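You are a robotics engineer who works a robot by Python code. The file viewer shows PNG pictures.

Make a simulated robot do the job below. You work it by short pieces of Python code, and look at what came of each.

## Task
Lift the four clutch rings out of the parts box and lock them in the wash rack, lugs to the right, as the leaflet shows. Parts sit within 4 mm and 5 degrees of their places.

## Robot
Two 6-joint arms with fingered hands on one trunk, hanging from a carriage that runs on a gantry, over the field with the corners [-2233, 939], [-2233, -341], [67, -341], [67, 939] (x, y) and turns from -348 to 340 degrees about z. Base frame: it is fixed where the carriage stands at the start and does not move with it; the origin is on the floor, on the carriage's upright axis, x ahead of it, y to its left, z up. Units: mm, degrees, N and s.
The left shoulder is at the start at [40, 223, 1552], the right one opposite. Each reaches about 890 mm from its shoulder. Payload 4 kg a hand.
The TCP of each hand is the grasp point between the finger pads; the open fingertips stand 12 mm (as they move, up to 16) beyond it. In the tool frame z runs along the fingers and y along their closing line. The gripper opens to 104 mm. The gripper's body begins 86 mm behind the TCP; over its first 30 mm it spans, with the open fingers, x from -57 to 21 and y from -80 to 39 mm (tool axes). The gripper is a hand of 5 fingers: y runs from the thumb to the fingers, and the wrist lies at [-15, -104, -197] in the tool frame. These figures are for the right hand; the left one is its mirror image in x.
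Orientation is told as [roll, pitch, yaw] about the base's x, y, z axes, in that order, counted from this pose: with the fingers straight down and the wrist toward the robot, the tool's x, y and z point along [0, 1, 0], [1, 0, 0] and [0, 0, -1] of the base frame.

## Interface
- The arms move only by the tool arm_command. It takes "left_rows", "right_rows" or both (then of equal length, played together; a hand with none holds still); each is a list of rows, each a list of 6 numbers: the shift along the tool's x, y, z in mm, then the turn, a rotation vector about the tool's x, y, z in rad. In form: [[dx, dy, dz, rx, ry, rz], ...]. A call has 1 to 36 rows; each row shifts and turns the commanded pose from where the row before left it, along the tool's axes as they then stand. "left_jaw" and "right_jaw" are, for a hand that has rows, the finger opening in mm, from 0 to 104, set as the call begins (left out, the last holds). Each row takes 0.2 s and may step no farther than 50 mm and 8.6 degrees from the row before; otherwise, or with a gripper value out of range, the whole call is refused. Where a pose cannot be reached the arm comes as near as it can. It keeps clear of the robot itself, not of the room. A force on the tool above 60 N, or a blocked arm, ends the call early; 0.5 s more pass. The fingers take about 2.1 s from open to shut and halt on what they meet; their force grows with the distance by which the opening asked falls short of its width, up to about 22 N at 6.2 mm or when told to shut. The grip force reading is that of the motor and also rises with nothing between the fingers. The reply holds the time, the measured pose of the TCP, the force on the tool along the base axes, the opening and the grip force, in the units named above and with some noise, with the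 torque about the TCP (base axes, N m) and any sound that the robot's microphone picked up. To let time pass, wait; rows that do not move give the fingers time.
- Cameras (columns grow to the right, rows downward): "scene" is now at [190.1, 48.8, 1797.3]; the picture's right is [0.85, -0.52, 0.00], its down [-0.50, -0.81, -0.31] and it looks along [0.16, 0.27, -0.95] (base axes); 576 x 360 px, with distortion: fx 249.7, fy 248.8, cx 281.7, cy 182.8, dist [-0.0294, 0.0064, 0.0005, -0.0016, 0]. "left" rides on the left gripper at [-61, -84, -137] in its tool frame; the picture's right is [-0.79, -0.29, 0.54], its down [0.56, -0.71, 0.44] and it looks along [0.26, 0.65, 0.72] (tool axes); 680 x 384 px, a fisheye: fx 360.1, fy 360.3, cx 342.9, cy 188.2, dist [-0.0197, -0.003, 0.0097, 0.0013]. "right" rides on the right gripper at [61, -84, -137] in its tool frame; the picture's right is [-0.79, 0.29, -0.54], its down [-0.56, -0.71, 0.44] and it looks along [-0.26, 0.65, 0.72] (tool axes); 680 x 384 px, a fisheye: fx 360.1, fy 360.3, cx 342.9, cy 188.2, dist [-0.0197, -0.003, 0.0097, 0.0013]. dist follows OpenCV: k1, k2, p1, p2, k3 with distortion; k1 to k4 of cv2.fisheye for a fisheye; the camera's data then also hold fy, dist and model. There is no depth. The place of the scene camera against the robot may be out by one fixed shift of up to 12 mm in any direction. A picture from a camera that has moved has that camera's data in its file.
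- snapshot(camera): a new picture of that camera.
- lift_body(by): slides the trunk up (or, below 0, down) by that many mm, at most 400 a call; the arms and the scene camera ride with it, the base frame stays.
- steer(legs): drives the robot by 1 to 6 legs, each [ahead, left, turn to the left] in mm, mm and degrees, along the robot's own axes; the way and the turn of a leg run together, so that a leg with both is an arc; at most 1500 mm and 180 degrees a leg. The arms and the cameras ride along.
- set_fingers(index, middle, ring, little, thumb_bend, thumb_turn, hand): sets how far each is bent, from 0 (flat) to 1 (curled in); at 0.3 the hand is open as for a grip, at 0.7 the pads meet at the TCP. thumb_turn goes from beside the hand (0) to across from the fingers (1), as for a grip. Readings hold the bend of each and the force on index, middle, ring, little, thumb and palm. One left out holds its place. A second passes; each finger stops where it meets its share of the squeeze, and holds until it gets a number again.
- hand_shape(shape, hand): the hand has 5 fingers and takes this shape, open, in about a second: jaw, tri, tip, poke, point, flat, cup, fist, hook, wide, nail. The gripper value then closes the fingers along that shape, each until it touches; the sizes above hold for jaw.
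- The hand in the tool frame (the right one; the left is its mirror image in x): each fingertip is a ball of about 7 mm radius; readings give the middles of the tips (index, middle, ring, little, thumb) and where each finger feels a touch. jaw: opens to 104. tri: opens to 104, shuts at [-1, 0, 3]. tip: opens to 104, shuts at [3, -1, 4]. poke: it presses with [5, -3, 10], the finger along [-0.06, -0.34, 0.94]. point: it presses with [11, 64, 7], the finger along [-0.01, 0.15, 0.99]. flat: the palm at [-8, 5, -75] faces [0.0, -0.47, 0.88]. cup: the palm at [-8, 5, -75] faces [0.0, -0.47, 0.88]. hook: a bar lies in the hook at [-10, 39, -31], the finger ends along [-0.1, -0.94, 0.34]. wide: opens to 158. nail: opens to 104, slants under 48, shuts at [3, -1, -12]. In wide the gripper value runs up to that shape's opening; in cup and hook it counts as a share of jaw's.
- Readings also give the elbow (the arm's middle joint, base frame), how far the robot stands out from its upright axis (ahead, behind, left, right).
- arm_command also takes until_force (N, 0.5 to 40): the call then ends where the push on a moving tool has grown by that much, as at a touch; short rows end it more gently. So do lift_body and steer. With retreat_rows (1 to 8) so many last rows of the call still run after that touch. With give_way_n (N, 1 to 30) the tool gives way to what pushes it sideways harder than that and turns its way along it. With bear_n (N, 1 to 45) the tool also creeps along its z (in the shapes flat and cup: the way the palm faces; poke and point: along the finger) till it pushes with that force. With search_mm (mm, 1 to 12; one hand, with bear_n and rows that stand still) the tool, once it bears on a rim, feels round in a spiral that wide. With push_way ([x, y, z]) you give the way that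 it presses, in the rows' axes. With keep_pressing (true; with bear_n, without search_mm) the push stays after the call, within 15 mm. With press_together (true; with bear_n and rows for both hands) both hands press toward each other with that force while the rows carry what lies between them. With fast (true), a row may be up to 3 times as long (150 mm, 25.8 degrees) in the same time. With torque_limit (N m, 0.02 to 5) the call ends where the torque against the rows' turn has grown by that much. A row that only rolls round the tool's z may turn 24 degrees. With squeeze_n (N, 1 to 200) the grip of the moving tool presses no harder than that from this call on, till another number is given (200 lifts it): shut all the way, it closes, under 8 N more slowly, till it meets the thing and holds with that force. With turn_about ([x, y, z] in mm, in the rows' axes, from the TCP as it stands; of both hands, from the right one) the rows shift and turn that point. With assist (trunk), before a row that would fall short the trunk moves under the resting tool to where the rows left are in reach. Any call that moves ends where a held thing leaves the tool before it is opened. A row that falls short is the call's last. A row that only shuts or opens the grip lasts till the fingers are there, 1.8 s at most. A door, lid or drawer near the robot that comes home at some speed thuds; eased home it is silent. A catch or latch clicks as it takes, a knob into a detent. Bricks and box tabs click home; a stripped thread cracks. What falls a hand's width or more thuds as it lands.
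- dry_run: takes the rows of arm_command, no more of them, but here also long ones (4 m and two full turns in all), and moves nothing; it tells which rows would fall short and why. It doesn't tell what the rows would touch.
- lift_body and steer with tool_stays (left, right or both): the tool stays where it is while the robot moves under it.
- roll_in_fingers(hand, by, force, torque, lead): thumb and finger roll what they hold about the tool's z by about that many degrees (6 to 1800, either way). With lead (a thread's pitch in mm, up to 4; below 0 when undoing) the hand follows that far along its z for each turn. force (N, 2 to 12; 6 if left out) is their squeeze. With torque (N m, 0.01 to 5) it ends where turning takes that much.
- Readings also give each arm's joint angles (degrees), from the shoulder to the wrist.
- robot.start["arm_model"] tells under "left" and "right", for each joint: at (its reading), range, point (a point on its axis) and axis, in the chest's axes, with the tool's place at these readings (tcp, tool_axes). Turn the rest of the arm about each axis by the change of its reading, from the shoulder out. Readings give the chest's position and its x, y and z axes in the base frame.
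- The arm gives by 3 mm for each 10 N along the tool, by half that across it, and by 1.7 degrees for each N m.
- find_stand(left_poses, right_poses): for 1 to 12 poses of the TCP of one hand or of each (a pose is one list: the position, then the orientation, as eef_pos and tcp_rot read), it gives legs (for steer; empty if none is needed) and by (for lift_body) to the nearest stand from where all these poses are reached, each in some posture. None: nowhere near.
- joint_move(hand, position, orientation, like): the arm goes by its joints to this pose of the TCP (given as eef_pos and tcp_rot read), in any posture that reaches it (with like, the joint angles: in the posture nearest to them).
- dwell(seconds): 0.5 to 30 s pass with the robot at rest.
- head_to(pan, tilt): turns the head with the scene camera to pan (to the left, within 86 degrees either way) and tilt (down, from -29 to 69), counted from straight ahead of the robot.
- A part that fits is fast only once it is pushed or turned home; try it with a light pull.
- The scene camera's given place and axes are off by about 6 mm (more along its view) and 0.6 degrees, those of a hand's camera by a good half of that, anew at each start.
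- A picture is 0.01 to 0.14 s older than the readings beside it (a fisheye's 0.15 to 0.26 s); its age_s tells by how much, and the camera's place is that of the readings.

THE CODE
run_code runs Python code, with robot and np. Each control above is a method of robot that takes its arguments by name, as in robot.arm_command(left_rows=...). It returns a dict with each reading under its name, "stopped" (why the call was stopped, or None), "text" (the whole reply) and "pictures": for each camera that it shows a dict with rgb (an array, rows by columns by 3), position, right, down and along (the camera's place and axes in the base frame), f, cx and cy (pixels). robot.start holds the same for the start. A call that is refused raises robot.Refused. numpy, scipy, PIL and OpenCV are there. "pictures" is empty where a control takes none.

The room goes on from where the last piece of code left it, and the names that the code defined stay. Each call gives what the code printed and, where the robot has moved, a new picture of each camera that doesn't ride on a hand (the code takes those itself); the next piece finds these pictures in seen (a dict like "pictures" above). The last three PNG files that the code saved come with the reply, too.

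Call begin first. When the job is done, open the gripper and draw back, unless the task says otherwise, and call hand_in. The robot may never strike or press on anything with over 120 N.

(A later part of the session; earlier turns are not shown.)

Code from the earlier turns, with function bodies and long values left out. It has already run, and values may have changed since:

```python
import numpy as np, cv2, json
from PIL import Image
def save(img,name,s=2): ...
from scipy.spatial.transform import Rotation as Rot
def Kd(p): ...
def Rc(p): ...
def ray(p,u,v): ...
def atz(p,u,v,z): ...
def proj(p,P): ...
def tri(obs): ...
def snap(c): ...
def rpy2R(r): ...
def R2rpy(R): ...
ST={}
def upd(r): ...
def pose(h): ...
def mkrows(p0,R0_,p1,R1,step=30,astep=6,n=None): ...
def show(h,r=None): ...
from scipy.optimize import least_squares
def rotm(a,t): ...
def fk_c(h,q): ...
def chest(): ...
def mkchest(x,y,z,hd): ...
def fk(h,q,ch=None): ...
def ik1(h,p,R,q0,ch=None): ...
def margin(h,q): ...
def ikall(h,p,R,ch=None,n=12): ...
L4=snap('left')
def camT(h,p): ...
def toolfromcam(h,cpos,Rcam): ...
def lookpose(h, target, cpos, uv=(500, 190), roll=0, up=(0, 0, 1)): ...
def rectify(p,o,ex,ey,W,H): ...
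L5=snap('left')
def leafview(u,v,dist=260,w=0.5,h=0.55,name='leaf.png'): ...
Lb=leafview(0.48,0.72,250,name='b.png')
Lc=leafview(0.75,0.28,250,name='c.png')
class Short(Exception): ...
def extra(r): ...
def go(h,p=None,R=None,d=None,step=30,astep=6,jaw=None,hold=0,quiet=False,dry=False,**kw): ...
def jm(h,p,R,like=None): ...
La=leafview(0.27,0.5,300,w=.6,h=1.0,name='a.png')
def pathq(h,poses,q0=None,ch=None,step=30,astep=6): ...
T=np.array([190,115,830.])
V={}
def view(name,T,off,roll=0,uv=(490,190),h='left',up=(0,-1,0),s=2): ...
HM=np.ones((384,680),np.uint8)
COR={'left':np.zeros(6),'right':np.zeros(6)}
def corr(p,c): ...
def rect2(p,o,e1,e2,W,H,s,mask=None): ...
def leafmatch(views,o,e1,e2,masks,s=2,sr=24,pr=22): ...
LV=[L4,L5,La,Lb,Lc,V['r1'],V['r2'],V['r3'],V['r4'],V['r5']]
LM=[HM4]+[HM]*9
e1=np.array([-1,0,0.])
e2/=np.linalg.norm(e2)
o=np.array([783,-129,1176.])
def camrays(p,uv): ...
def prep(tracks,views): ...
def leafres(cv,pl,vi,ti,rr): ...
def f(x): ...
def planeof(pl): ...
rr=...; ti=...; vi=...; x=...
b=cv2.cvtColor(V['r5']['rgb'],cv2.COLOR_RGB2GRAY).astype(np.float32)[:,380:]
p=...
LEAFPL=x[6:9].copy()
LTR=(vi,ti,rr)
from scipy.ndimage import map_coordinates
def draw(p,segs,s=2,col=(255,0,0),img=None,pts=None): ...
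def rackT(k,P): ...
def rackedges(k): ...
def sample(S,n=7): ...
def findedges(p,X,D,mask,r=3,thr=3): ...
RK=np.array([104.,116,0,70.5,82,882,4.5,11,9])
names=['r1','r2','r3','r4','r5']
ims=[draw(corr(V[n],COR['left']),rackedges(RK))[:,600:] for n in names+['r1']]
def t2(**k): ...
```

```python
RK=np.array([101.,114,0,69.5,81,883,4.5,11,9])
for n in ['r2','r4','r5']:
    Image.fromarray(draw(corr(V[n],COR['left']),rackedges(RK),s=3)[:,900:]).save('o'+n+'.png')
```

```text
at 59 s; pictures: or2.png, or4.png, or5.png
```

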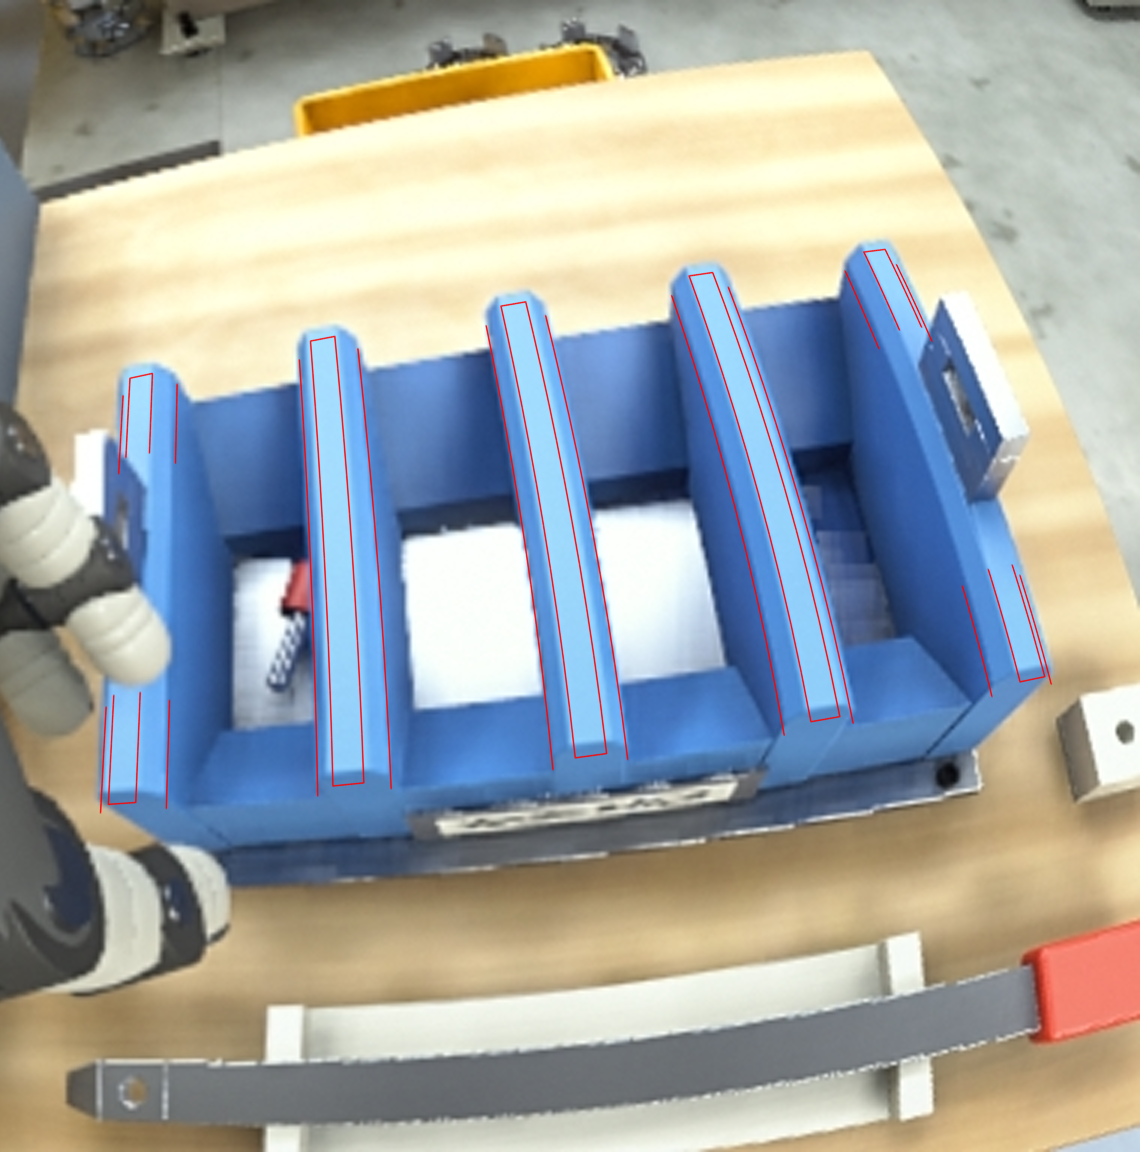

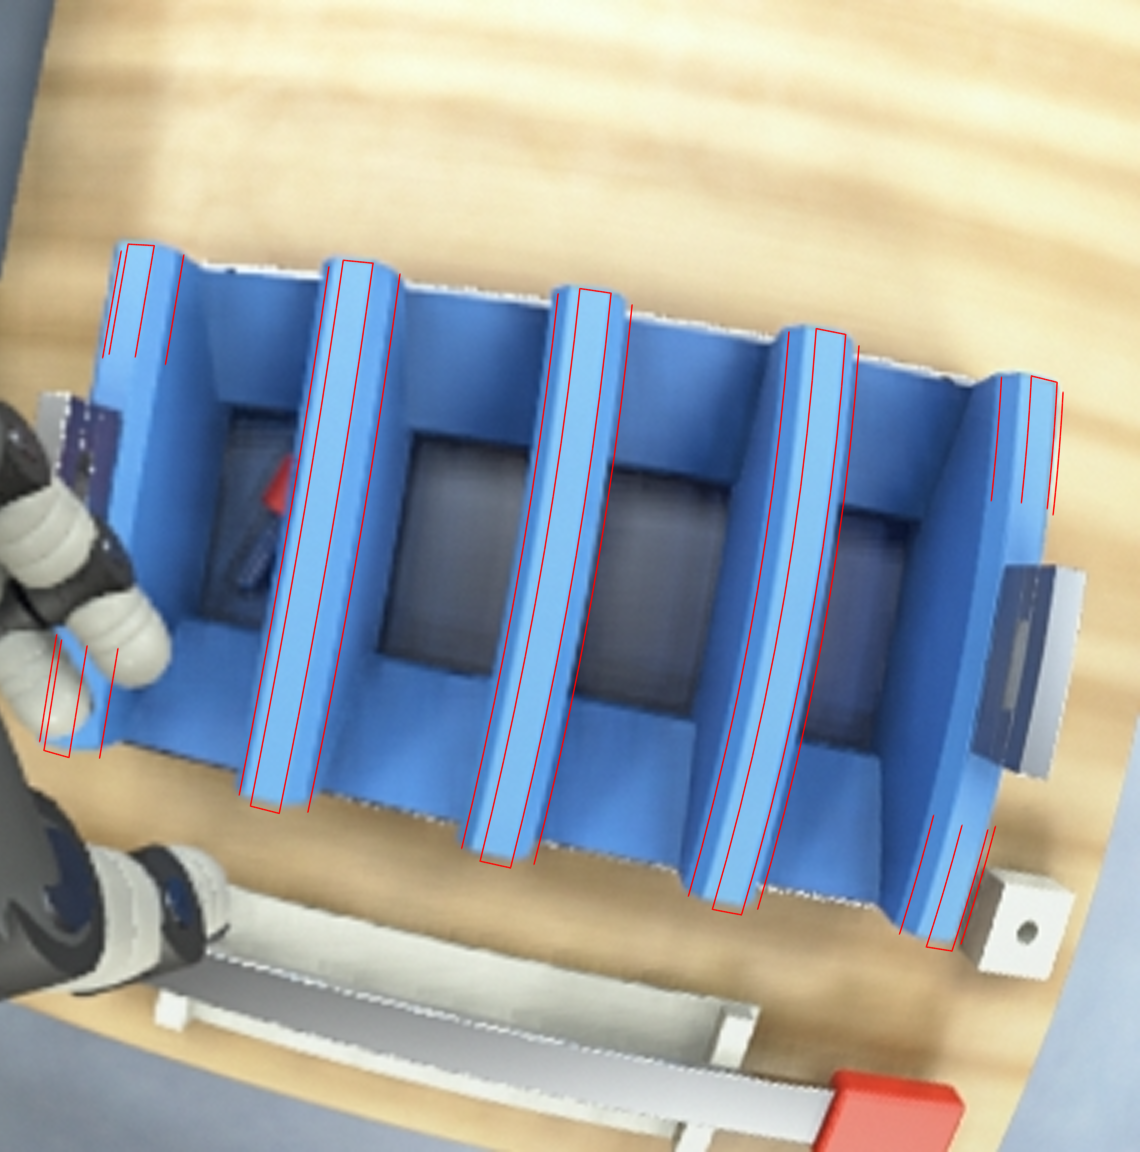

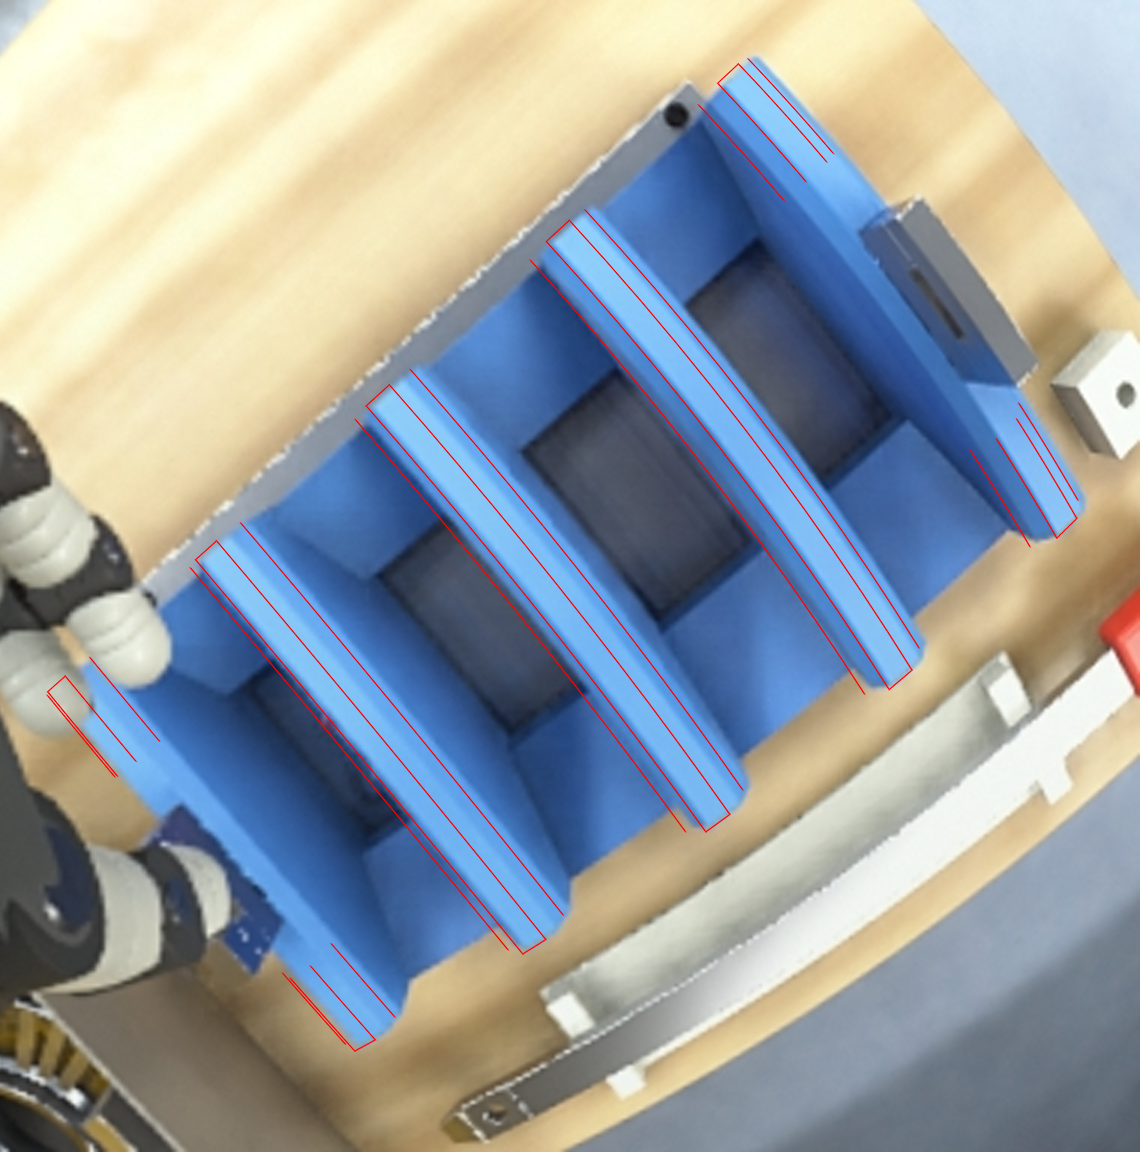

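```python
ALL=[L4,L5,La,Lb,Lc,V['r1'],V['r2'],V['r3'],V['r4'],V['r5']];RI=[5,6,7,8,9]
nv=len(ALL)
z=np.r_[COR['left'],LEAFPL,RK,np.zeros(6*nv)]
def views_of(z): return [corr(corr(p,z[:6]),z[18+6*i:24+6*i]) for i,p in enumerate(ALL)]
for it,r_ in enumerate([4,3,2,1.5]):
    cv=views_of(z);X,D=sample(rackedges(z[9:18]))
    E=[findedges(cv[i],X,D,HM,r=r_) for i in RI]
    def f(z):
        cv=views_of(z);X,_=sample(rackedges(z[9:18]))
        out=[leafres(cv,z[6:9],*LTR).ravel()*.7]
        for i,(u,n,ok) in zip(RI,E): out.append((((proj(cv[i],X)-u)*n).sum(1))[ok])
        out=np.concatenate(out);out=np.sign(out)*np.sqrt(np.log1p((out/.6)**2))*.6
        return np.r_[out,z[:3]/3,z[3:6]/.006,(z[18:].reshape(-1,6)/[.5,.5,.5,.001,.001,.001]).ravel()]
    s=least_squares(f,z,x_scale='jac',max_nfev=15);z=s.x
    print(z[:3].round(1),np.degrees(z[3:6]).round(2),z[9:18].round(1),s.cost.round())
print((z[18:].reshape(-1,6)*[1,1,1,57.3,57.3,57.3]).round(2))
```

```text
[3.8 2.5 0.3] [-0.13  0.1  -0.39] [1.013e+02 1.180e+02 1.000e-01 6.910e+01 8.000e+01 8.867e+02 6.000e+00
 1.090e+01 8.100e+00] 121.0
[3.5 2.7 0.3] [-0.13  0.12 -0.4 ] [1.014e+02 1.181e+02 1.000e-01 6.910e+01 8.000e+01 8.869e+02 6.100e+00
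 1.100e+01 7.900e+00] 95.0
[3.5 2.8 0.2] [-0.13  0.13 -0.41] [1.014e+02 1.181e+02 1.000e-01 6.910e+01 8.000e+01 8.869e+02 6.100e+00
 1.090e+01 7.900e+00] 85.0
[3.5 2.8 0.3] [-0.12  0.13 -0.4 ] [1.014e+02 1.182e+02 1.000e-01 6.910e+01 8.000e+01 8.869e+02 6.100e+00
 1.090e+01 7.900e+00] 77.0
[[ 0.02  0.11 -0.09 -0.01 -0.    0.02]
 [-0.7  -0.79  0.15  0.01 -0.04 -0.15]
 [ 0.64  0.31 -0.91  0.02  0.07  0.07]
 [ 0.17  0.17 -0.03 -0.    0.01  0.03]
 [-0.2  -0.08  0.87  0.02 -0.04  0.02]
 [ 0.97 -0.03  0.4  -0.02  0.06  0.01]
 [ 0.18  0.19  0.26 -0.05  0.01 -0.07]
 [-0.79 -0.79 -0.21  0.07 -0.03 -0.02]
 [-0.16  0.59 -0.82 -0.04 -0.01  0.02]
 [-0.03  0.39  0.4  -0.01 -0.02  0.05]]
at 59 s; pictures: none, as the robot has not moved
```

```python
np.set_printoptions(suppress=True,precision=2)
COR['left']=z[:6].copy();RK=z[9:18].copy();LEAFPL=z[6:9].copy()
cv=views_of(z);W={n:cv[i] for n,i in zip(names,RI)}
def snapc(h,dw=0.6):
    if dw: upd(robot.dwell(seconds=dw))
    p=corr(snap(h),COR[h]);p['tool']=pose(h);return p
def t2(**k): return tri([(W[n],(u-.5)/2,(v-.5)/2) for n,(u,v) in k.items()])
def t3(**k): return tri([(W[n],(u+900-1)/3,(v-1)/3) for n,(u,v) in k.items()])
print('holder hole',t2(r2=(1351,488),r4=(1285,621),r5=(1351,263),r3=(1234,498)))
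print('bar hole',t2(r1=(868,752),r2=(689,728),r5=(931,742),r3=(776,764)))
print('pin tip',t2(r1=(937,446),r2=(783,459),r4=(761,389)))
print('V low far bay3',t3(r2=(851,444),r4=(919,521),r5=(757,238)))
print('V low near bay3',t3(r2=(908,638),r4=(878,756),r5=(906,420)))
print('V top near bay3',t3(r2=(966,706),r4=(880,905),r5=(1008,531)))
print('guide top far outer',t3(r2=(968,294),r4=(1087,569),r5=(922,198)))
print('guide top near outer',t3(r2=(1030,433),r4=(1048,778),r5=(1039,362)))
print('guide top near inner',t3(r2=(1008,440),r4=(1022,774),r5=(1020,384)))
print('slot',t3(r2=(961,396),r4=(1017,663),r5=(937,304)))
print('screw',t2(r2=(1232,517),r3=(1162,513)))
print('table far right corner',t2(r2=(1180,33),r3=(1120,55)))
def crop(p,P,half=60,s=8,segs=[],pts=None):
    u=proj(p,P)[0];im=draw(p,segs,s=s,pts=pts);x0=int((u[0]-half)*s);y0=int((u[1]-half)*s)
    pad=half*s*2;im=cv2.copyMakeBorder(im,pad,pad,pad,pad,cv2.BORDER_CONSTANT)
    return im[y0+pad:y0+pad+2*half*s,x0+pad:x0+pad+2*half*s]
Image.fromarray(np.hstack([crop(W['r1'],[210,118,815]),crop(W['r3'],[240,118,900])])).save('a.png')
```

```text
holder hole (array([-104.7,  208.1,  821.8]), [[-0.3, -0.1], [0.3, 0.4], [-0.2, -0.1], [-0.0, 0.2]])
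bar hole (array([256. , 288.4, 823.7]), [[0.3, 0.7], [0.1, -0.5], [-0.2, -0.2], [-0.3, 0.3]])
pin tip (array([209.9, 142.2, 815.6]), [[0.0, -0.6], [-0.3, 0.1], [0.1, 0.4]])
V low far bay3 (array([-23.7,  78.4, 819.9]), [[-0.5, -0.1], [-0.5, -0.1], [0.9, -0.5]])
V low near bay3 (array([-25.5, 157.9, 818.5]), [[0.3, -0.1], [-0.0, 0.4], [-0.5, -0.1]])
V top near bay3 (array([-25.1, 197.5, 859. ]), [[1.1, -0.3], [-1.1, -0.3], [0.0, -0.1]])
guide top far outer (array([-41.9,  92.7, 921.8]), [[-0.3, -0.3], [-0.2, 1.4], [-0.4, -0.9]])
guide top near outer (array([-41.6, 143.7, 922.7]), [[-0.1, 0.0], [0.0, 0.1], [0.1, -0.1]])
guide top near inner (array([-33.7, 144.3, 921.9]), [[-0.2, -0.1], [-0.1, 0.5], [-0.1, -0.3]])
slot (array([-32.6, 118. , 905.7]), [[-0.4, -0.0], [0.0, 0.4], [0.2, -0.4]])
screw (array([-34. , 206.3, 806.4]), [[-0.0, 0.0], [0.0, 0.0]])
table far right corner (array([-143.6, -176.5,  798.7]), [[-0.0, -0.1], [-0.0, 0.0]])
at 59 s; pictures: a.png
```

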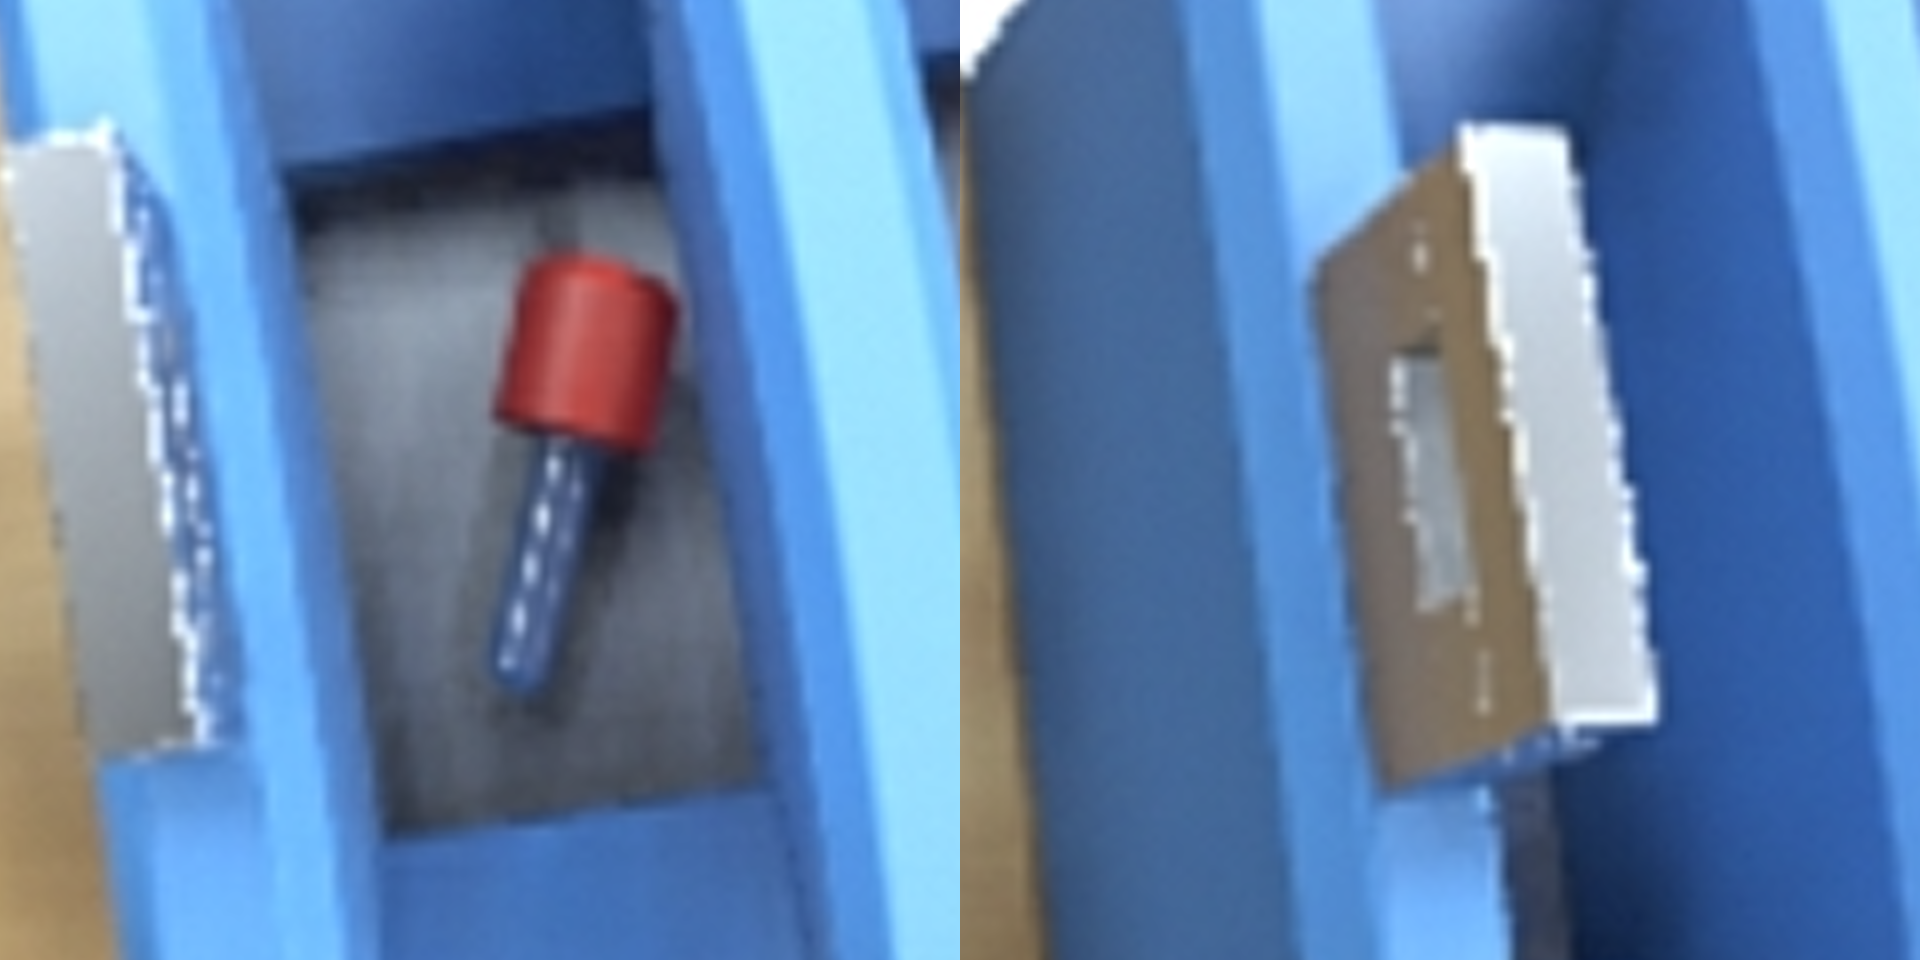

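```python
go('left',[200,150,1130],[0,10,-85])
def tips(h): print(ST[h+'_shape'],'gap',ST[h+'_finger_gap'],'bend',ST[h+'_bend'],'tips',ST[h+'_fingertips'],'ff',ST[h+'_finger forces'])
def jaw(h,g,n=8,**kw):
    r=upd(robot.arm_command(**{h+'_rows':[[0.]*6]*n,h+'_jaw':g},**kw));x=extra(r)
    if x: print(x)
    return r
for sh in('tip','nail','tri','jaw'):
    upd(robot.hand_shape(shape=sh,hand='right'));
    for g in(70,50,30,10):
        jaw('right',g);tips('right')
```

```text
left pos [201.4, 152.1, 1130.5] rot [0.1, 9.8, -85.1] F [-0.2, -0.6, -0.2] M [-0.02, 0.02, 0.0] gap 29.2 gf 0.1 J [-5.7, 15.5, 0.0, 110.5, 10.9, -77.3, 10.4] stopped None
tip gap 71.6 bend [0.44, 0.93, 0.95, 0.96, 0.41, 0.99] tips [[9.0, 40.9, 4.4], [-10.1, -4.8, -47.4], [-25.8, -7.4, -54.5], [-41.4, -9.7, -62.3], [0.4, -43.1, 3.8]] ff [0.1, 0.0, 0.0, 0.0, 0.0, 0.1]
tip gap 48.9 bend [0.51, 0.93, 0.95, 0.96, 0.52, 1.0] tips [[8.5, 30.2, 4.8], [-10.1, -4.8, -47.4], [-25.8, -7.4, -54.5], [-41.4, -9.7, -62.3], [0.3, -32.9, 2.2]] ff [0.0, 0.1, 0.0, 0.0, 0.0, 0.0]
tip gap 29.5 bend [0.59, 0.93, 0.95, 0.96, 0.58, 1.0] tips [[6.8, 22.2, 5.1], [-10.1, -4.8, -47.4], [-25.8, -7.4, -54.5], [-41.4, -9.7, -62.3], [0.3, -23.1, 2.8]] ff [0.1, 0.0, 0.1, 0.0, 0.1, 0.0]
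tip gap 10.0 bend [0.66, 0.93, 0.95, 0.96, 0.66, 1.0] tips [[6.4, 10.6, 4.2], [-10.1, -4.8, -47.4], [-25.8, -6.6, -55.6], [-41.4, -9.7, -62.3], [0.2, -12.8, 2.7]] ff [0.1, 0.0, 0.0, 0.0, 0.1, 0.0]
nail gap 70.1 bend [0.44, 0.93, 0.95, 0.96, 0.43, 0.99] tips [[9.2, 40.8, 2.9], [-10.1, -4.8, -47.4], [-25.8, -6.6, -55.6], [-41.4, -9.7, -62.3], [0.1, -43.3, 1.4]] ff [0.0, 0.0, 0.0, 0.0, 0.0, 0.1]
nail gap 49.6 bend [0.59, 0.93, 0.95, 0.96, 0.38, 1.0] tips [[8.7, 30.4, -11.1], [-10.1, -4.8, -47.4], [-25.8, -8.5, -54.1], [-41.4, -9.7, -62.3], [-0.4, -33.1, -12.1]] ff [0.0, 0.0, 0.0, 0.0, 0.1, 0.1]
nail gap 28.8 bend [0.7, 0.93, 0.95, 0.96, 0.5, 1.0] tips [[8.4, 20.0, -11.0], [-10.1, -4.8, -47.4], [-26.3, -8.0, -55.0], [-41.4, -9.7, -62.3], [1.2, -22.0, -13.1]] ff [0.0, 0.1, 0.0, 0.0, 0.0, 0.1]
nail gap 9.7 bend [0.74, 0.93, 0.95, 0.96, 0.5, 1.0] tips [[6.7, 11.0, -11.6], [-10.1, -4.8, -47.4], [-26.3, -8.0, -55.0], [-41.4, -9.7, -62.3], [1.3, -12.1, -13.9]] ff [0.1, 0.0, 0.0, 0.0, 0.0, 0.0]
tri gap 71.8 bend [0.43, 0.43, 0.95, 0.96, 0.42, 0.99] tips [[9.3, 40.7, 4.4], [-9.7, 42.4, 4.0], [-26.3, -8.0, -55.0], [-41.7, -9.6, -62.1], [0.3, -41.7, 3.7]] ff [0.1, 0.1, 0.0, 0.0, 0.1, 0.1]
tri gap 49.0 bend [0.51, 0.51, 0.95, 0.96, 0.51, 1.0] tips [[8.0, 31.7, 4.2], [-9.9, 32.6, 3.6], [-26.3, -8.0, -55.0], [-41.7, -9.6, -62.1], [0.1, -32.5, 2.3]] ff [0.1, 0.0, 0.1, 0.0, 0.0, 0.0]
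tri gap 28.2 bend [0.58, 0.58, 0.95, 0.96, 0.59, 1.0] tips [[7.3, 22.0, 5.0], [-10.2, 21.8, 4.4], [-26.3, -8.0, -55.0], [-41.7, -10.3, -62.3], [0.5, -23.7, 2.2]] ff [0.1, 0.0, 0.0, 0.0, 0.0, 0.0]
tri gap 10.7 bend [0.66, 0.66, 0.95, 0.96, 0.65, 1.0] tips [[7.8, 12.4, 4.0], [-9.9, 11.9, 3.7], [-26.3, -8.0, -55.0], [-41.7, -10.3, -62.3], [0.0, -13.4, 2.1]] ff [0.0, 0.0, 0.1, 0.1, 0.1, 0.0]
jaw gap 72.1 bend [0.43, 0.43, 0.43, 0.43, 0.42, 0.99] tips [[9.6, 40.5, 4.4], [-10.2, 42.5, 5.0], [-30.4, 41.9, 0.9], [-52.3, 42.1, -13.5], [-0.2, -42.7, 3.0]] ff [0.0, 0.0, 0.0, 0.0, 0.1, 0.0]
jaw gap 50.2 bend [0.51, 0.51, 0.5, 0.51, 0.51, 1.0] tips [[7.3, 32.4, 4.1], [-9.5, 31.9, 3.5], [-29.4, 33.9, -0.8], [-50.2, 32.4, -12.2], [-0.1, -33.0, 2.7]] ff [0.0, 0.1, 0.0, 0.1, 0.0, 0.0]
jaw gap 30.4 bend [0.59, 0.59, 0.58, 0.58, 0.59, 1.0] tips [[6.5, 22.0, 4.2], [-9.8, 21.4, 3.3], [-28.7, 21.3, 0.2], [-47.8, 22.8, -11.8], [-0.1, -22.3, 3.1]] ff [0.0, 0.1, 0.0, 0.0, 0.0, 0.0]
jaw gap 9.7 bend [0.66, 0.66, 0.66, 0.66, 0.66, 1.0] tips [[6.9, 12.5, 3.5], [-10.1, 12.4, 4.1], [-26.5, 12.1, 0.3], [-45.8, 13.7, -13.2], [-0.9, -12.9, 2.3]] ff [0.0, 0.0, 0.0, 0.1, 0.0, 0.0]
at 106 s; pictures: scene
```

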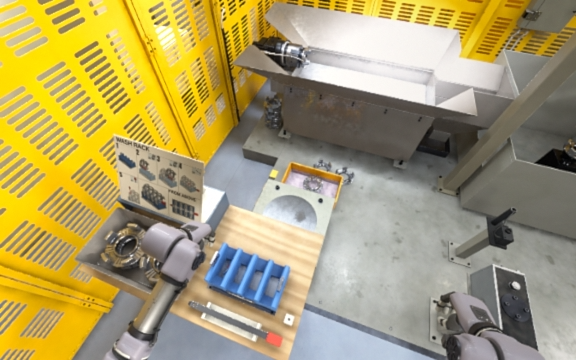

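```python
upd(robot.hand_shape(shape='tri',hand='right'));jaw('right',30)
PR=np.array([-200,60,1120.])
qs,w,j=pathq('right',[(PR,rpy2R([0,0,-90]))]);print(qs[-1].round(),w,j)
go('right',PR,[0,0,-90])
T=PR+[0,0,50]
for roll in(-30,0,30,60,90):
  for off in([300,0,0],[300,0,60]):
    p,R=lookpose('left',T,T+np.array(off,float),uv=(490,190),roll=roll)
    qs,w,j=pathq('left',[(p,R)]);print(roll,off,p.round(),R2rpy(R).round(),qs[-1].round(),round(w,1),round(j))
```

```text
[  9. -23.   0.  84. -18. -58.   0.] 53.561485621138985 6.767642826127767
right pos [-361.1, 90.5, 1155.8] rot [0.0, 0.0, -89.8] F [0.3, 0.4, -0.2] M [-0.02, 0.01, 0.01] gap 28.7 gf 0.1 J [1.1, -11.5, 0.0, 107.5, -9.6, -71.2, -3.9] stopped None
Traceback (most recent call last):
  File "code28", line 5, in <module>
    go('right',PR,[0,0,-90])
    ~~^^^^^^^^^^^^^^^^^^^^^^
  File "code12", line 19, in go
    if 'out of reach' in r['text']: show(h,r); raise Short()
                                               ^^^^^^^^^^^^^
Short
at 112 s; pictures: scene
```

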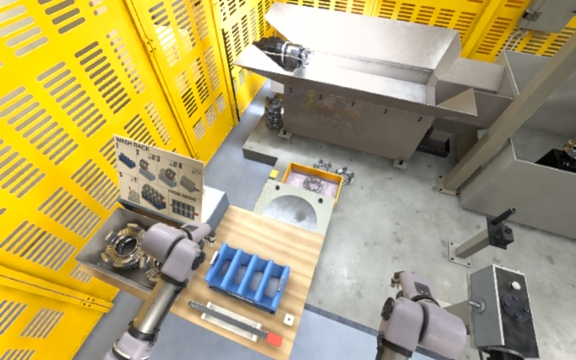

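```python
print(extra(ST))
PR,RR=pose('right');T=PR+[0,0,50]
for roll in(-30,0,30,60,90):
  for off in([330,0,0],[330,0,60],[310,-100,0]):
    p,R=lookpose('left',T,T+np.array(off,float),uv=(490,190),roll=roll)
    qs,w,j=pathq('left',[(p,R)]);print(roll,off,p.round(),R2rpy(R).round(),qs[-1].round(),round(w,1),round(j))
```

```text
[]
-30 [330, 0, 0] [-187.   51. 1143.] [ -73.  -21. -120.] [ 40.  -3.   0.  22.  93. -78. -55.] 8.2 25
-30 [330, 0, 60] [-174.   51. 1176.] [ -64.  -15. -123.] [ 26.  -5.   0.  61.  76. -78. -29.] 0.0 10
-30 [310, -100, 0] [-212.    1. 1143.] [ -73.  -21. -138.] [ 46.  -6.   0.  22.  82. -83. -49.] 81.6 18
0 [330, 0, 0] [-187.   25. 1171.] [ -52.  -45. -132.] [ 43.  -3.   0.  22.  97. -81. -82.] 7.2 26
0 [330, 0, 60] [-179.   25. 1203.] [ -43.  -38. -139.] [ 30.  -5.   0.  60.  80. -79. -57.] 0.0 11
0 [310, -100, 0] [-220.  -24. 1171.] [ -52.  -45. -150.] [ 49.  -6.   0.  22.  86. -85. -76.] 83.5 19
30 [330, 0, 0] [-187.   16. 1208.] [  -8.  -61. -168.] [ 37.  -3.   0.  41.  97. -85. -99.] 0.0 17
30 [330, 0, 60] [-185.   16. 1240.] [  -5.  -51. -171.] [ 29.  -5.   0.  67.  83. -83. -80.] 0.0 9
30 [310, -100, 0] [-223.  -32. 1208.] [ -8. -61. 174.] [  52.   -6.    0.   22.   90.  -91. -103.] 71.7 20
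60 [330, 0, 0] [-187.   27. 1245.] [ 48. -54. 143.] [  29.   -3.    0.   62.   97.  -88. -116.] 0.0 9
60 [330, 0, 60] [-192.   27. 1276.] [ 39. -45. 150.] [  26.   -7.    0.   78.   83.  -89. -102.] 0.0 6
60 [310, -100, 0] [-219.  -21. 1245.] [ 48. -54. 125.] [  54.   -6.    0.   22.   91.  -98. -130.] 48.5 19
90 [330, 0, 0] [-187.   56. 1271.] [ 76. -31. 124.] [  21.   -4.    0.   78.   95.  -92. -137.] 0.0 8
90 [330, 0, 60] [-197.   56. 1302.] [ 66. -25. 128.] [  21.   -8.    0.   90.   82.  -95. -125.] 0.0 6
90 [310, -100, 0] [-211.    5. 1271.] [ 76. -31. 106.] [  54.   -6.    0.   22.   90. -106. -159.] 19.3 21
at 112 s; pictures: none, as the robot has not moved
```

```python
def handview(p,h,s=3,span=110):
    P,R=pose(h);z=P+R@[0,0,-40]-p['position'];z/=np.linalg.norm(z)
    e2=R[:,2]-z*(R[:,2]@z);e2/=np.linalg.norm(e2);e1=np.cross(e2,z)
    o_=P+R@[0,0,-40]-e1*span-e2*span
    im=rect2(p,o_,e1,e2,2*span*s,2*span*s,s)[0].copy()
    for k in range(-100,101,20):
        cv2.line(im,((span+k)*s,0),((span+k)*s,2*span*s),(0,255,0) if k else (255,0,0),1);cv2.putText(im,str(k),((span+k)*s+2,12),0,.4,(255,0,0))
        cv2.line(im,(0,(span+k)*s),(2*span*s,(span+k)*s),(0,255,0) if k!=40 else (255,0,0),1);cv2.putText(im,str(k-40),(2,(span+k)*s-2),0,.4,(255,0,0))
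    print('right dir in tool',R.T@e1,'view',R.T@z)
    return im
p,R=lookpose('left',T,T+np.array([330,0,0.]),uv=(490,190),roll=30)
go('left',p,R)
H1=snapc('left');a=handview(H1,'right',4)
go('right',d=[-60,0,0])
r=go('right',R=[0,0,-10],dry=True)
Image.fromarray(a).save('a.png');save(H1['rgb'],'b.png')
```

```text
left pos [-188.8, 16.0, 1207.9] rot [-8.2, -61.4, -168.4] F [0.0, -0.5, -1.6] M [-0.02, 0.07, -0.01] gap 29.2 gf 0.0 J [37.3, -3.0, 0.0, 39.8, 97.7, -84.7, -99.9] stopped None
right dir in tool [ 0. -1. -0.] view [-1.   -0.    0.01]
right pos [-420.4, 89.6, 1154.9] rot [0.2, 0.0, -89.8] F [0.2, 0.0, -0.9] M [0.03, 0.01, 0.03] gap 28.7 gf 0.1 J [0.7, 1.0, 0.0, 108.7, 1.2, -72.3, 0.1] stopped None
every row is in reach
right fingertips at the last pose, as now bent (base frame): [[-397.0, 93.0, 1151.0], [-400.0, 76.0, 1151.0], [-431.0, 65.0, 1211.0], [-437.0, 50.0, 1218.0], [-442.0, 94.0, 1153.0]]
at 117 s; pictures: scene, a.png, b.png
```

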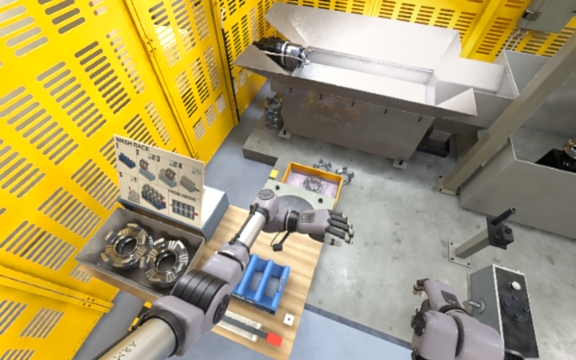

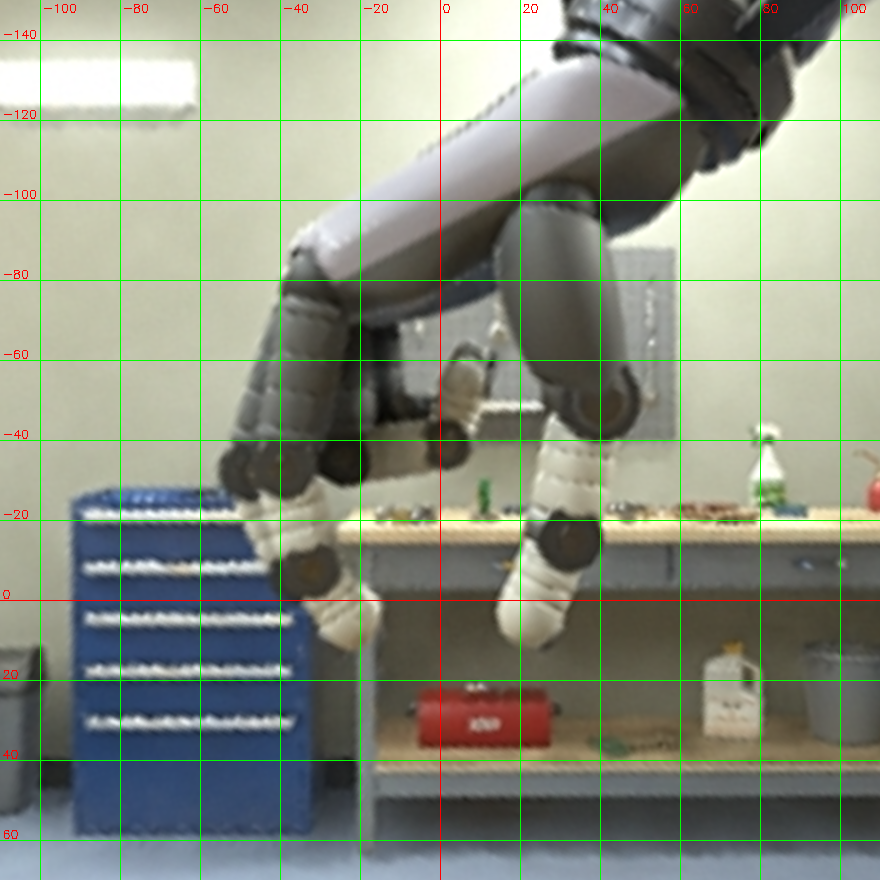

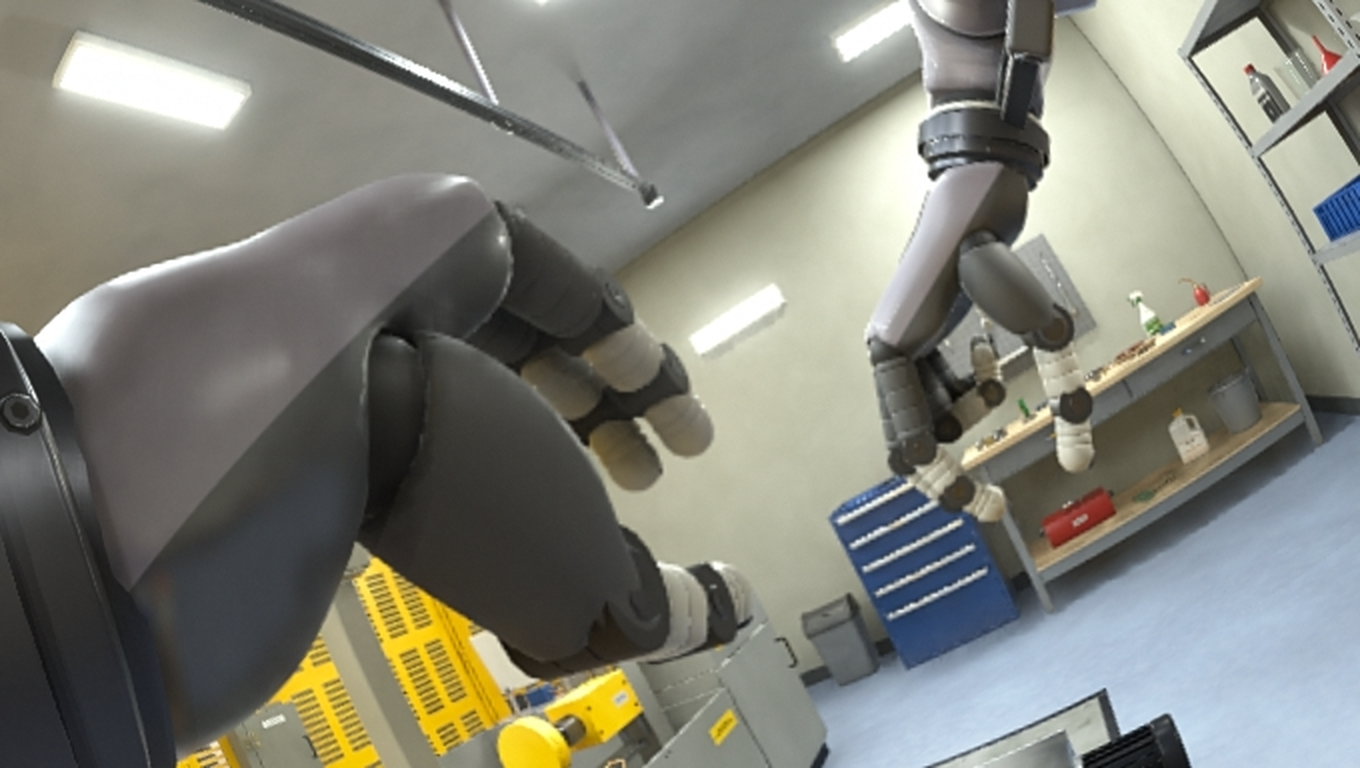

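```python
go('right',d=[50,0,0])
jaw('right',56)
r=upd(robot.set_fingers(ring=0,little=0,hand='right'));tips('right');print(extra(r))
H2=snapc('left');a=handview(H2,'right',4)
go('right',d=[-40,0,0]);go('right',R=[0,0,-10])
H3=snapc('left');b=handview(H3,'right',4);tips('right')
Image.fromarray(np.hstack([a,b])).save('a.png')
```

```text
right pos [-369.8, 90.1, 1157.0] rot [0.0, -0.1, -89.8] F [0.1, -0.2, -0.2] M [-0.05, 0.01, 0.0] gap 28.7 gf 0.1 J [1.1, -9.7, 0.0, 107.8, -8.0, -71.6, -3.4] stopped None
fingers gap 55.9 bend [0.49, 0.49, 0.81, 0.83, 0.48, 1.0] tips [[9.3, 34.3, 4.0], [-9.4, 34.4, 3.6], [-26.7, 1.2, -32.2], [-42.3, -3.0, -42.3], [0.7, -35.5, 2.6]] ff [0.1, 0.1, 0.1, 0.0, 0.1, 0.0]
[]
right dir in tool [ 0.01 -1.    0.  ] view [-1.   -0.01  0.01]
right pos [-411.0, 90.9, 1154.7] rot [0.1, 0.0, -89.8] F [0.1, -0.8, -0.1] M [0.02, 0.0, 0.01] gap 56.4 gf 0.1 J [0.8, -1.2, 0.0, 108.4, -0.7, -72.2, -0.7] stopped None
right pos [-411.1, 90.5, 1154.7] rot [-0.1, -0.2, -10.0] F [-0.2, 0.3, -1.0] M [0.03, -0.04, 0.0] gap 56.0 gf 0.1 J [16.6, 15.5, 0.0, 92.6, 52.6, -99.0, -70.2] stopped None
right dir in tool [ 0.98 -0.18  0.  ] view [-0.18 -0.98  0.01]
fingers gap 55.9 bend [0.49, 0.49, 0.0, 0.0, 0.57, 1.0] tips [[9.3, 34.3, 4.0], [-9.4, 34.4, 3.6], [-35.4, 97.9, -24.5], [-60.1, 77.3, -39.2], [0.7, -35.5, 2.6]] ff [0.1, 0.0, 0.1, 0.1, 0.0, 0.1]
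at 127 s; pictures: scene, a.png
```

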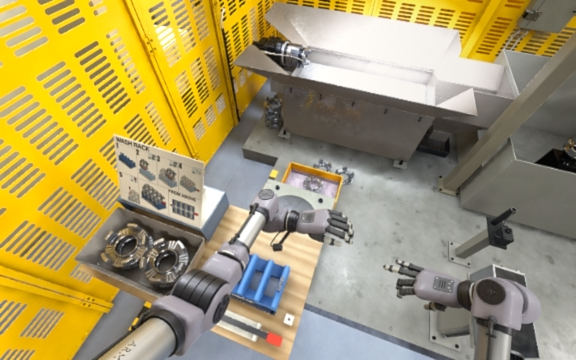

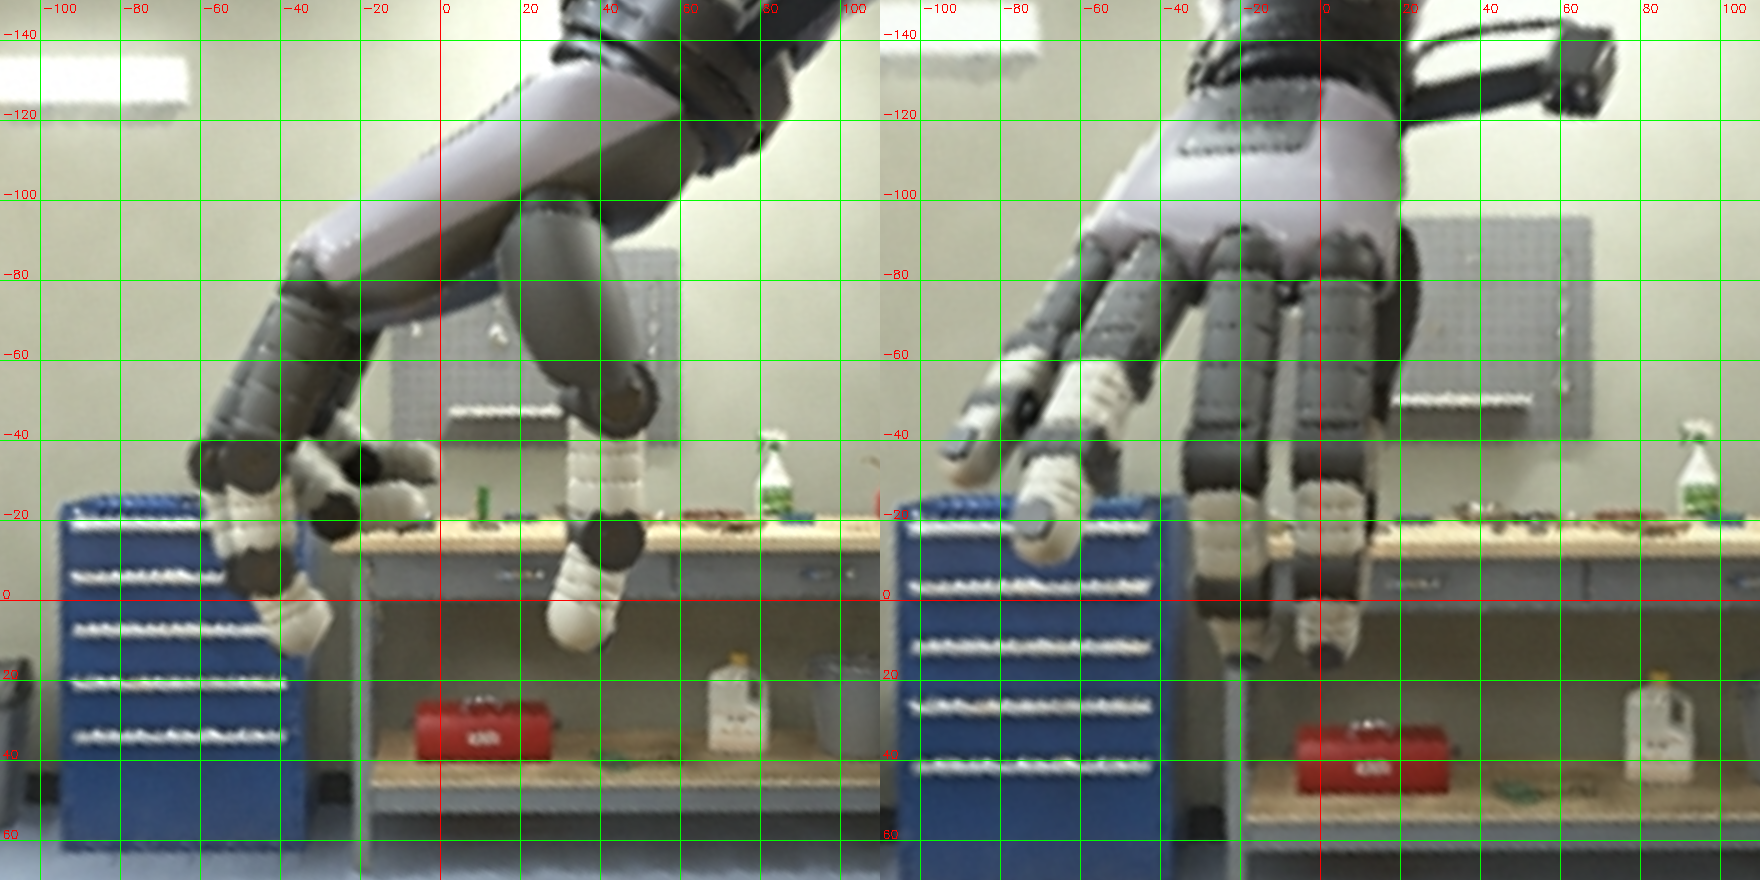

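```python
go('right',R=[0,0,-90]);go('right',d=[40,0,0])
def setf(h,wait=True,**k):
    r=upd(robot.set_fingers(hand=h,**k))
    if wait:
        for i in range(5):
            b=np.array(r[h+'_bend']);r=upd(robot.dwell(seconds=0.5))
            if np.abs(b-r[h+'_bend']).max()<0.015: break
    return r
FT={};ims=[]
for b in (0,0.1,0.2,0.3,0.4,0.5,0.6,0.7,0.8,0.9,1.0):
    setf('right',index=b,middle=b,ring=b,little=b,thumb_bend=0.0,thumb_turn=1);tips('right');FT[b]=np.array(ST['right_fingertips'])
    if b in(0,0.3,0.7,0.8): ims.append(handview(snapc('left',0),'right',4))
Image.fromarray(np.vstack([np.hstack(ims[:2]),np.hstack(ims[2:])])).save('a.png')
```

```text
right pos [-410.7, 89.4, 1155.6] rot [-0.4, -0.1, -90.1] F [-0.1, -1.4, 0.2] M [0.0, -0.02, 0.01] gap 56.0 gf 0.0 J [0.8, -1.6, 0.0, 108.4, -1.7, -72.2, -0.6] stopped None
right pos [-369.9, 89.8, 1155.4] rot [-0.5, -0.1, -89.9] F [-1.5, -0.9, -0.1] M [0.01, -0.02, -0.01] gap 56.0 gf 0.1 J [1.2, -9.9, 0.0, 107.6, -8.8, -71.4, -3.4] stopped None
fingers gap 157.2 bend [0.0, 0.01, 0.0, 0.0, 0.1, 0.95] tips [[14.6, 96.2, -24.5], [-10.7, 106.0, -19.1], [-35.4, 97.9, -24.5], [-60.0, 76.4, -39.6], [1.7, -75.4, -5.0]] ff [0.0, 0.0, 0.0, 0.1, 0.0, 0.0]
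right dir in tool [ 0. -1. -0.] view [-1.   -0.    0.02]
fingers gap 149.0 bend [0.09, 0.1, 0.1, 0.08, 0.09, 0.95] tips [[13.3, 85.2, -13.6], [-10.6, 91.7, -6.8], [-34.0, 86.0, -13.3], [-57.9, 68.7, -29.4], [3.8, -78.2, -6.5]] ff [0.0, 0.0, 0.0, 0.0, 0.0, 0.0]
fingers gap 135.9 bend [0.2, 0.2, 0.2, 0.2, 0.0, 0.95] tips [[12.7, 72.6, -4.5], [-9.7, 76.1, 1.0], [-33.5, 72.6, -4.6], [-56.4, 62.2, -24.5], [2.2, -77.9, -7.1]] ff [0.0, 0.0, 0.0, 0.1, 0.0, 0.0]
fingers gap 121.0 bend [0.31, 0.3, 0.3, 0.29, 0.0, 0.95] tips [[11.0, 57.3, 2.9], [-10.1, 58.8, 3.8], [-31.4, 58.5, 0.1], [-55.6, 55.0, -18.4], [2.2, -77.9, -7.1]] ff [0.0, 0.0, 0.0, 0.0, 0.0, 0.1]
right dir in tool [ 0. -1. -0.] view [-1.   -0.    0.02]
fingers gap 109.8 bend [0.4, 0.4, 0.4, 0.41, 0.0, 0.95] tips [[9.6, 45.8, 3.6], [-10.2, 45.3, 4.6], [-30.2, 46.0, 0.7], [-51.5, 43.9, -13.0], [2.2, -77.9, -7.1]] ff [0.1, 0.0, 0.1, 0.0, 0.1, 0.0]
fingers gap 96.7 bend [0.49, 0.5, 0.5, 0.5, 0.0, 0.95] tips [[9.3, 33.0, 4.0], [-9.8, 32.8, 4.0], [-28.8, 33.9, -0.4], [-49.9, 33.8, -11.3], [2.2, -77.9, -7.1]] ff [0.0, 0.0, 0.0, 0.1, 0.0, 0.0]
fingers gap 83.5 bend [0.59, 0.6, 0.6, 0.6, 0.0, 0.95] tips [[6.5, 20.5, 4.0], [-10.7, 19.7, 3.8], [-28.4, 20.9, 0.1], [-46.4, 21.0, -11.9], [2.2, -77.9, -7.1]] ff [0.0, 0.1, 0.0, 0.0, 0.0, 0.1]
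fingers gap 70.7 bend [0.7, 0.7, 0.7, 0.7, 0.01, 0.95] tips [[6.0, 7.0, 3.9], [-9.7, 7.0, 3.5], [-26.0, 8.4, 0.3], [-45.0, 8.9, -12.4], [2.2, -77.9, -7.1]] ff [0.0, 0.0, 0.0, 0.1, 0.0, 0.1]
right dir in tool [ 0. -1. -0.] view [-1.   -0.    0.02]
fingers gap 51.6 bend [0.8, 0.8, 0.8, 0.8, 0.0, 0.95] tips [[5.1, -11.8, -14.2], [-9.9, -9.1, -15.6], [-25.4, -10.5, -19.8], [-42.0, -10.2, -28.1], [2.2, -77.9, -7.1]] ff [0.0, 0.0, 0.1, 0.0, 0.1, 0.1]
right dir in tool [ 0. -1. -0.] view [-1.   -0.    0.02]
fingers gap 55.0 bend [0.9, 0.9, 0.9, 0.9, 0.0, 0.95] tips [[5.5, -15.6, -38.6], [-9.7, -13.7, -38.8], [-25.3, -17.6, -43.5], [-39.4, -18.0, -49.2], [0.7, -79.4, -8.4]] ff [0.0, 0.1, 0.1, 0.0, 0.0, 0.1]
fingers gap 73.2 bend [1.0, 1.0, 1.0, 1.0, 0.0, 0.95] tips [[7.5, -6.8, -57.7], [-10.2, -6.0, -56.9], [-25.6, -9.0, -62.2], [-41.3, -10.6, -67.7], [1.8, -77.0, -6.7]] ff [0.0, 0.0, 0.0, 0.0, 0.0, 0.0]
at 154 s; pictures: scene, a.png
```

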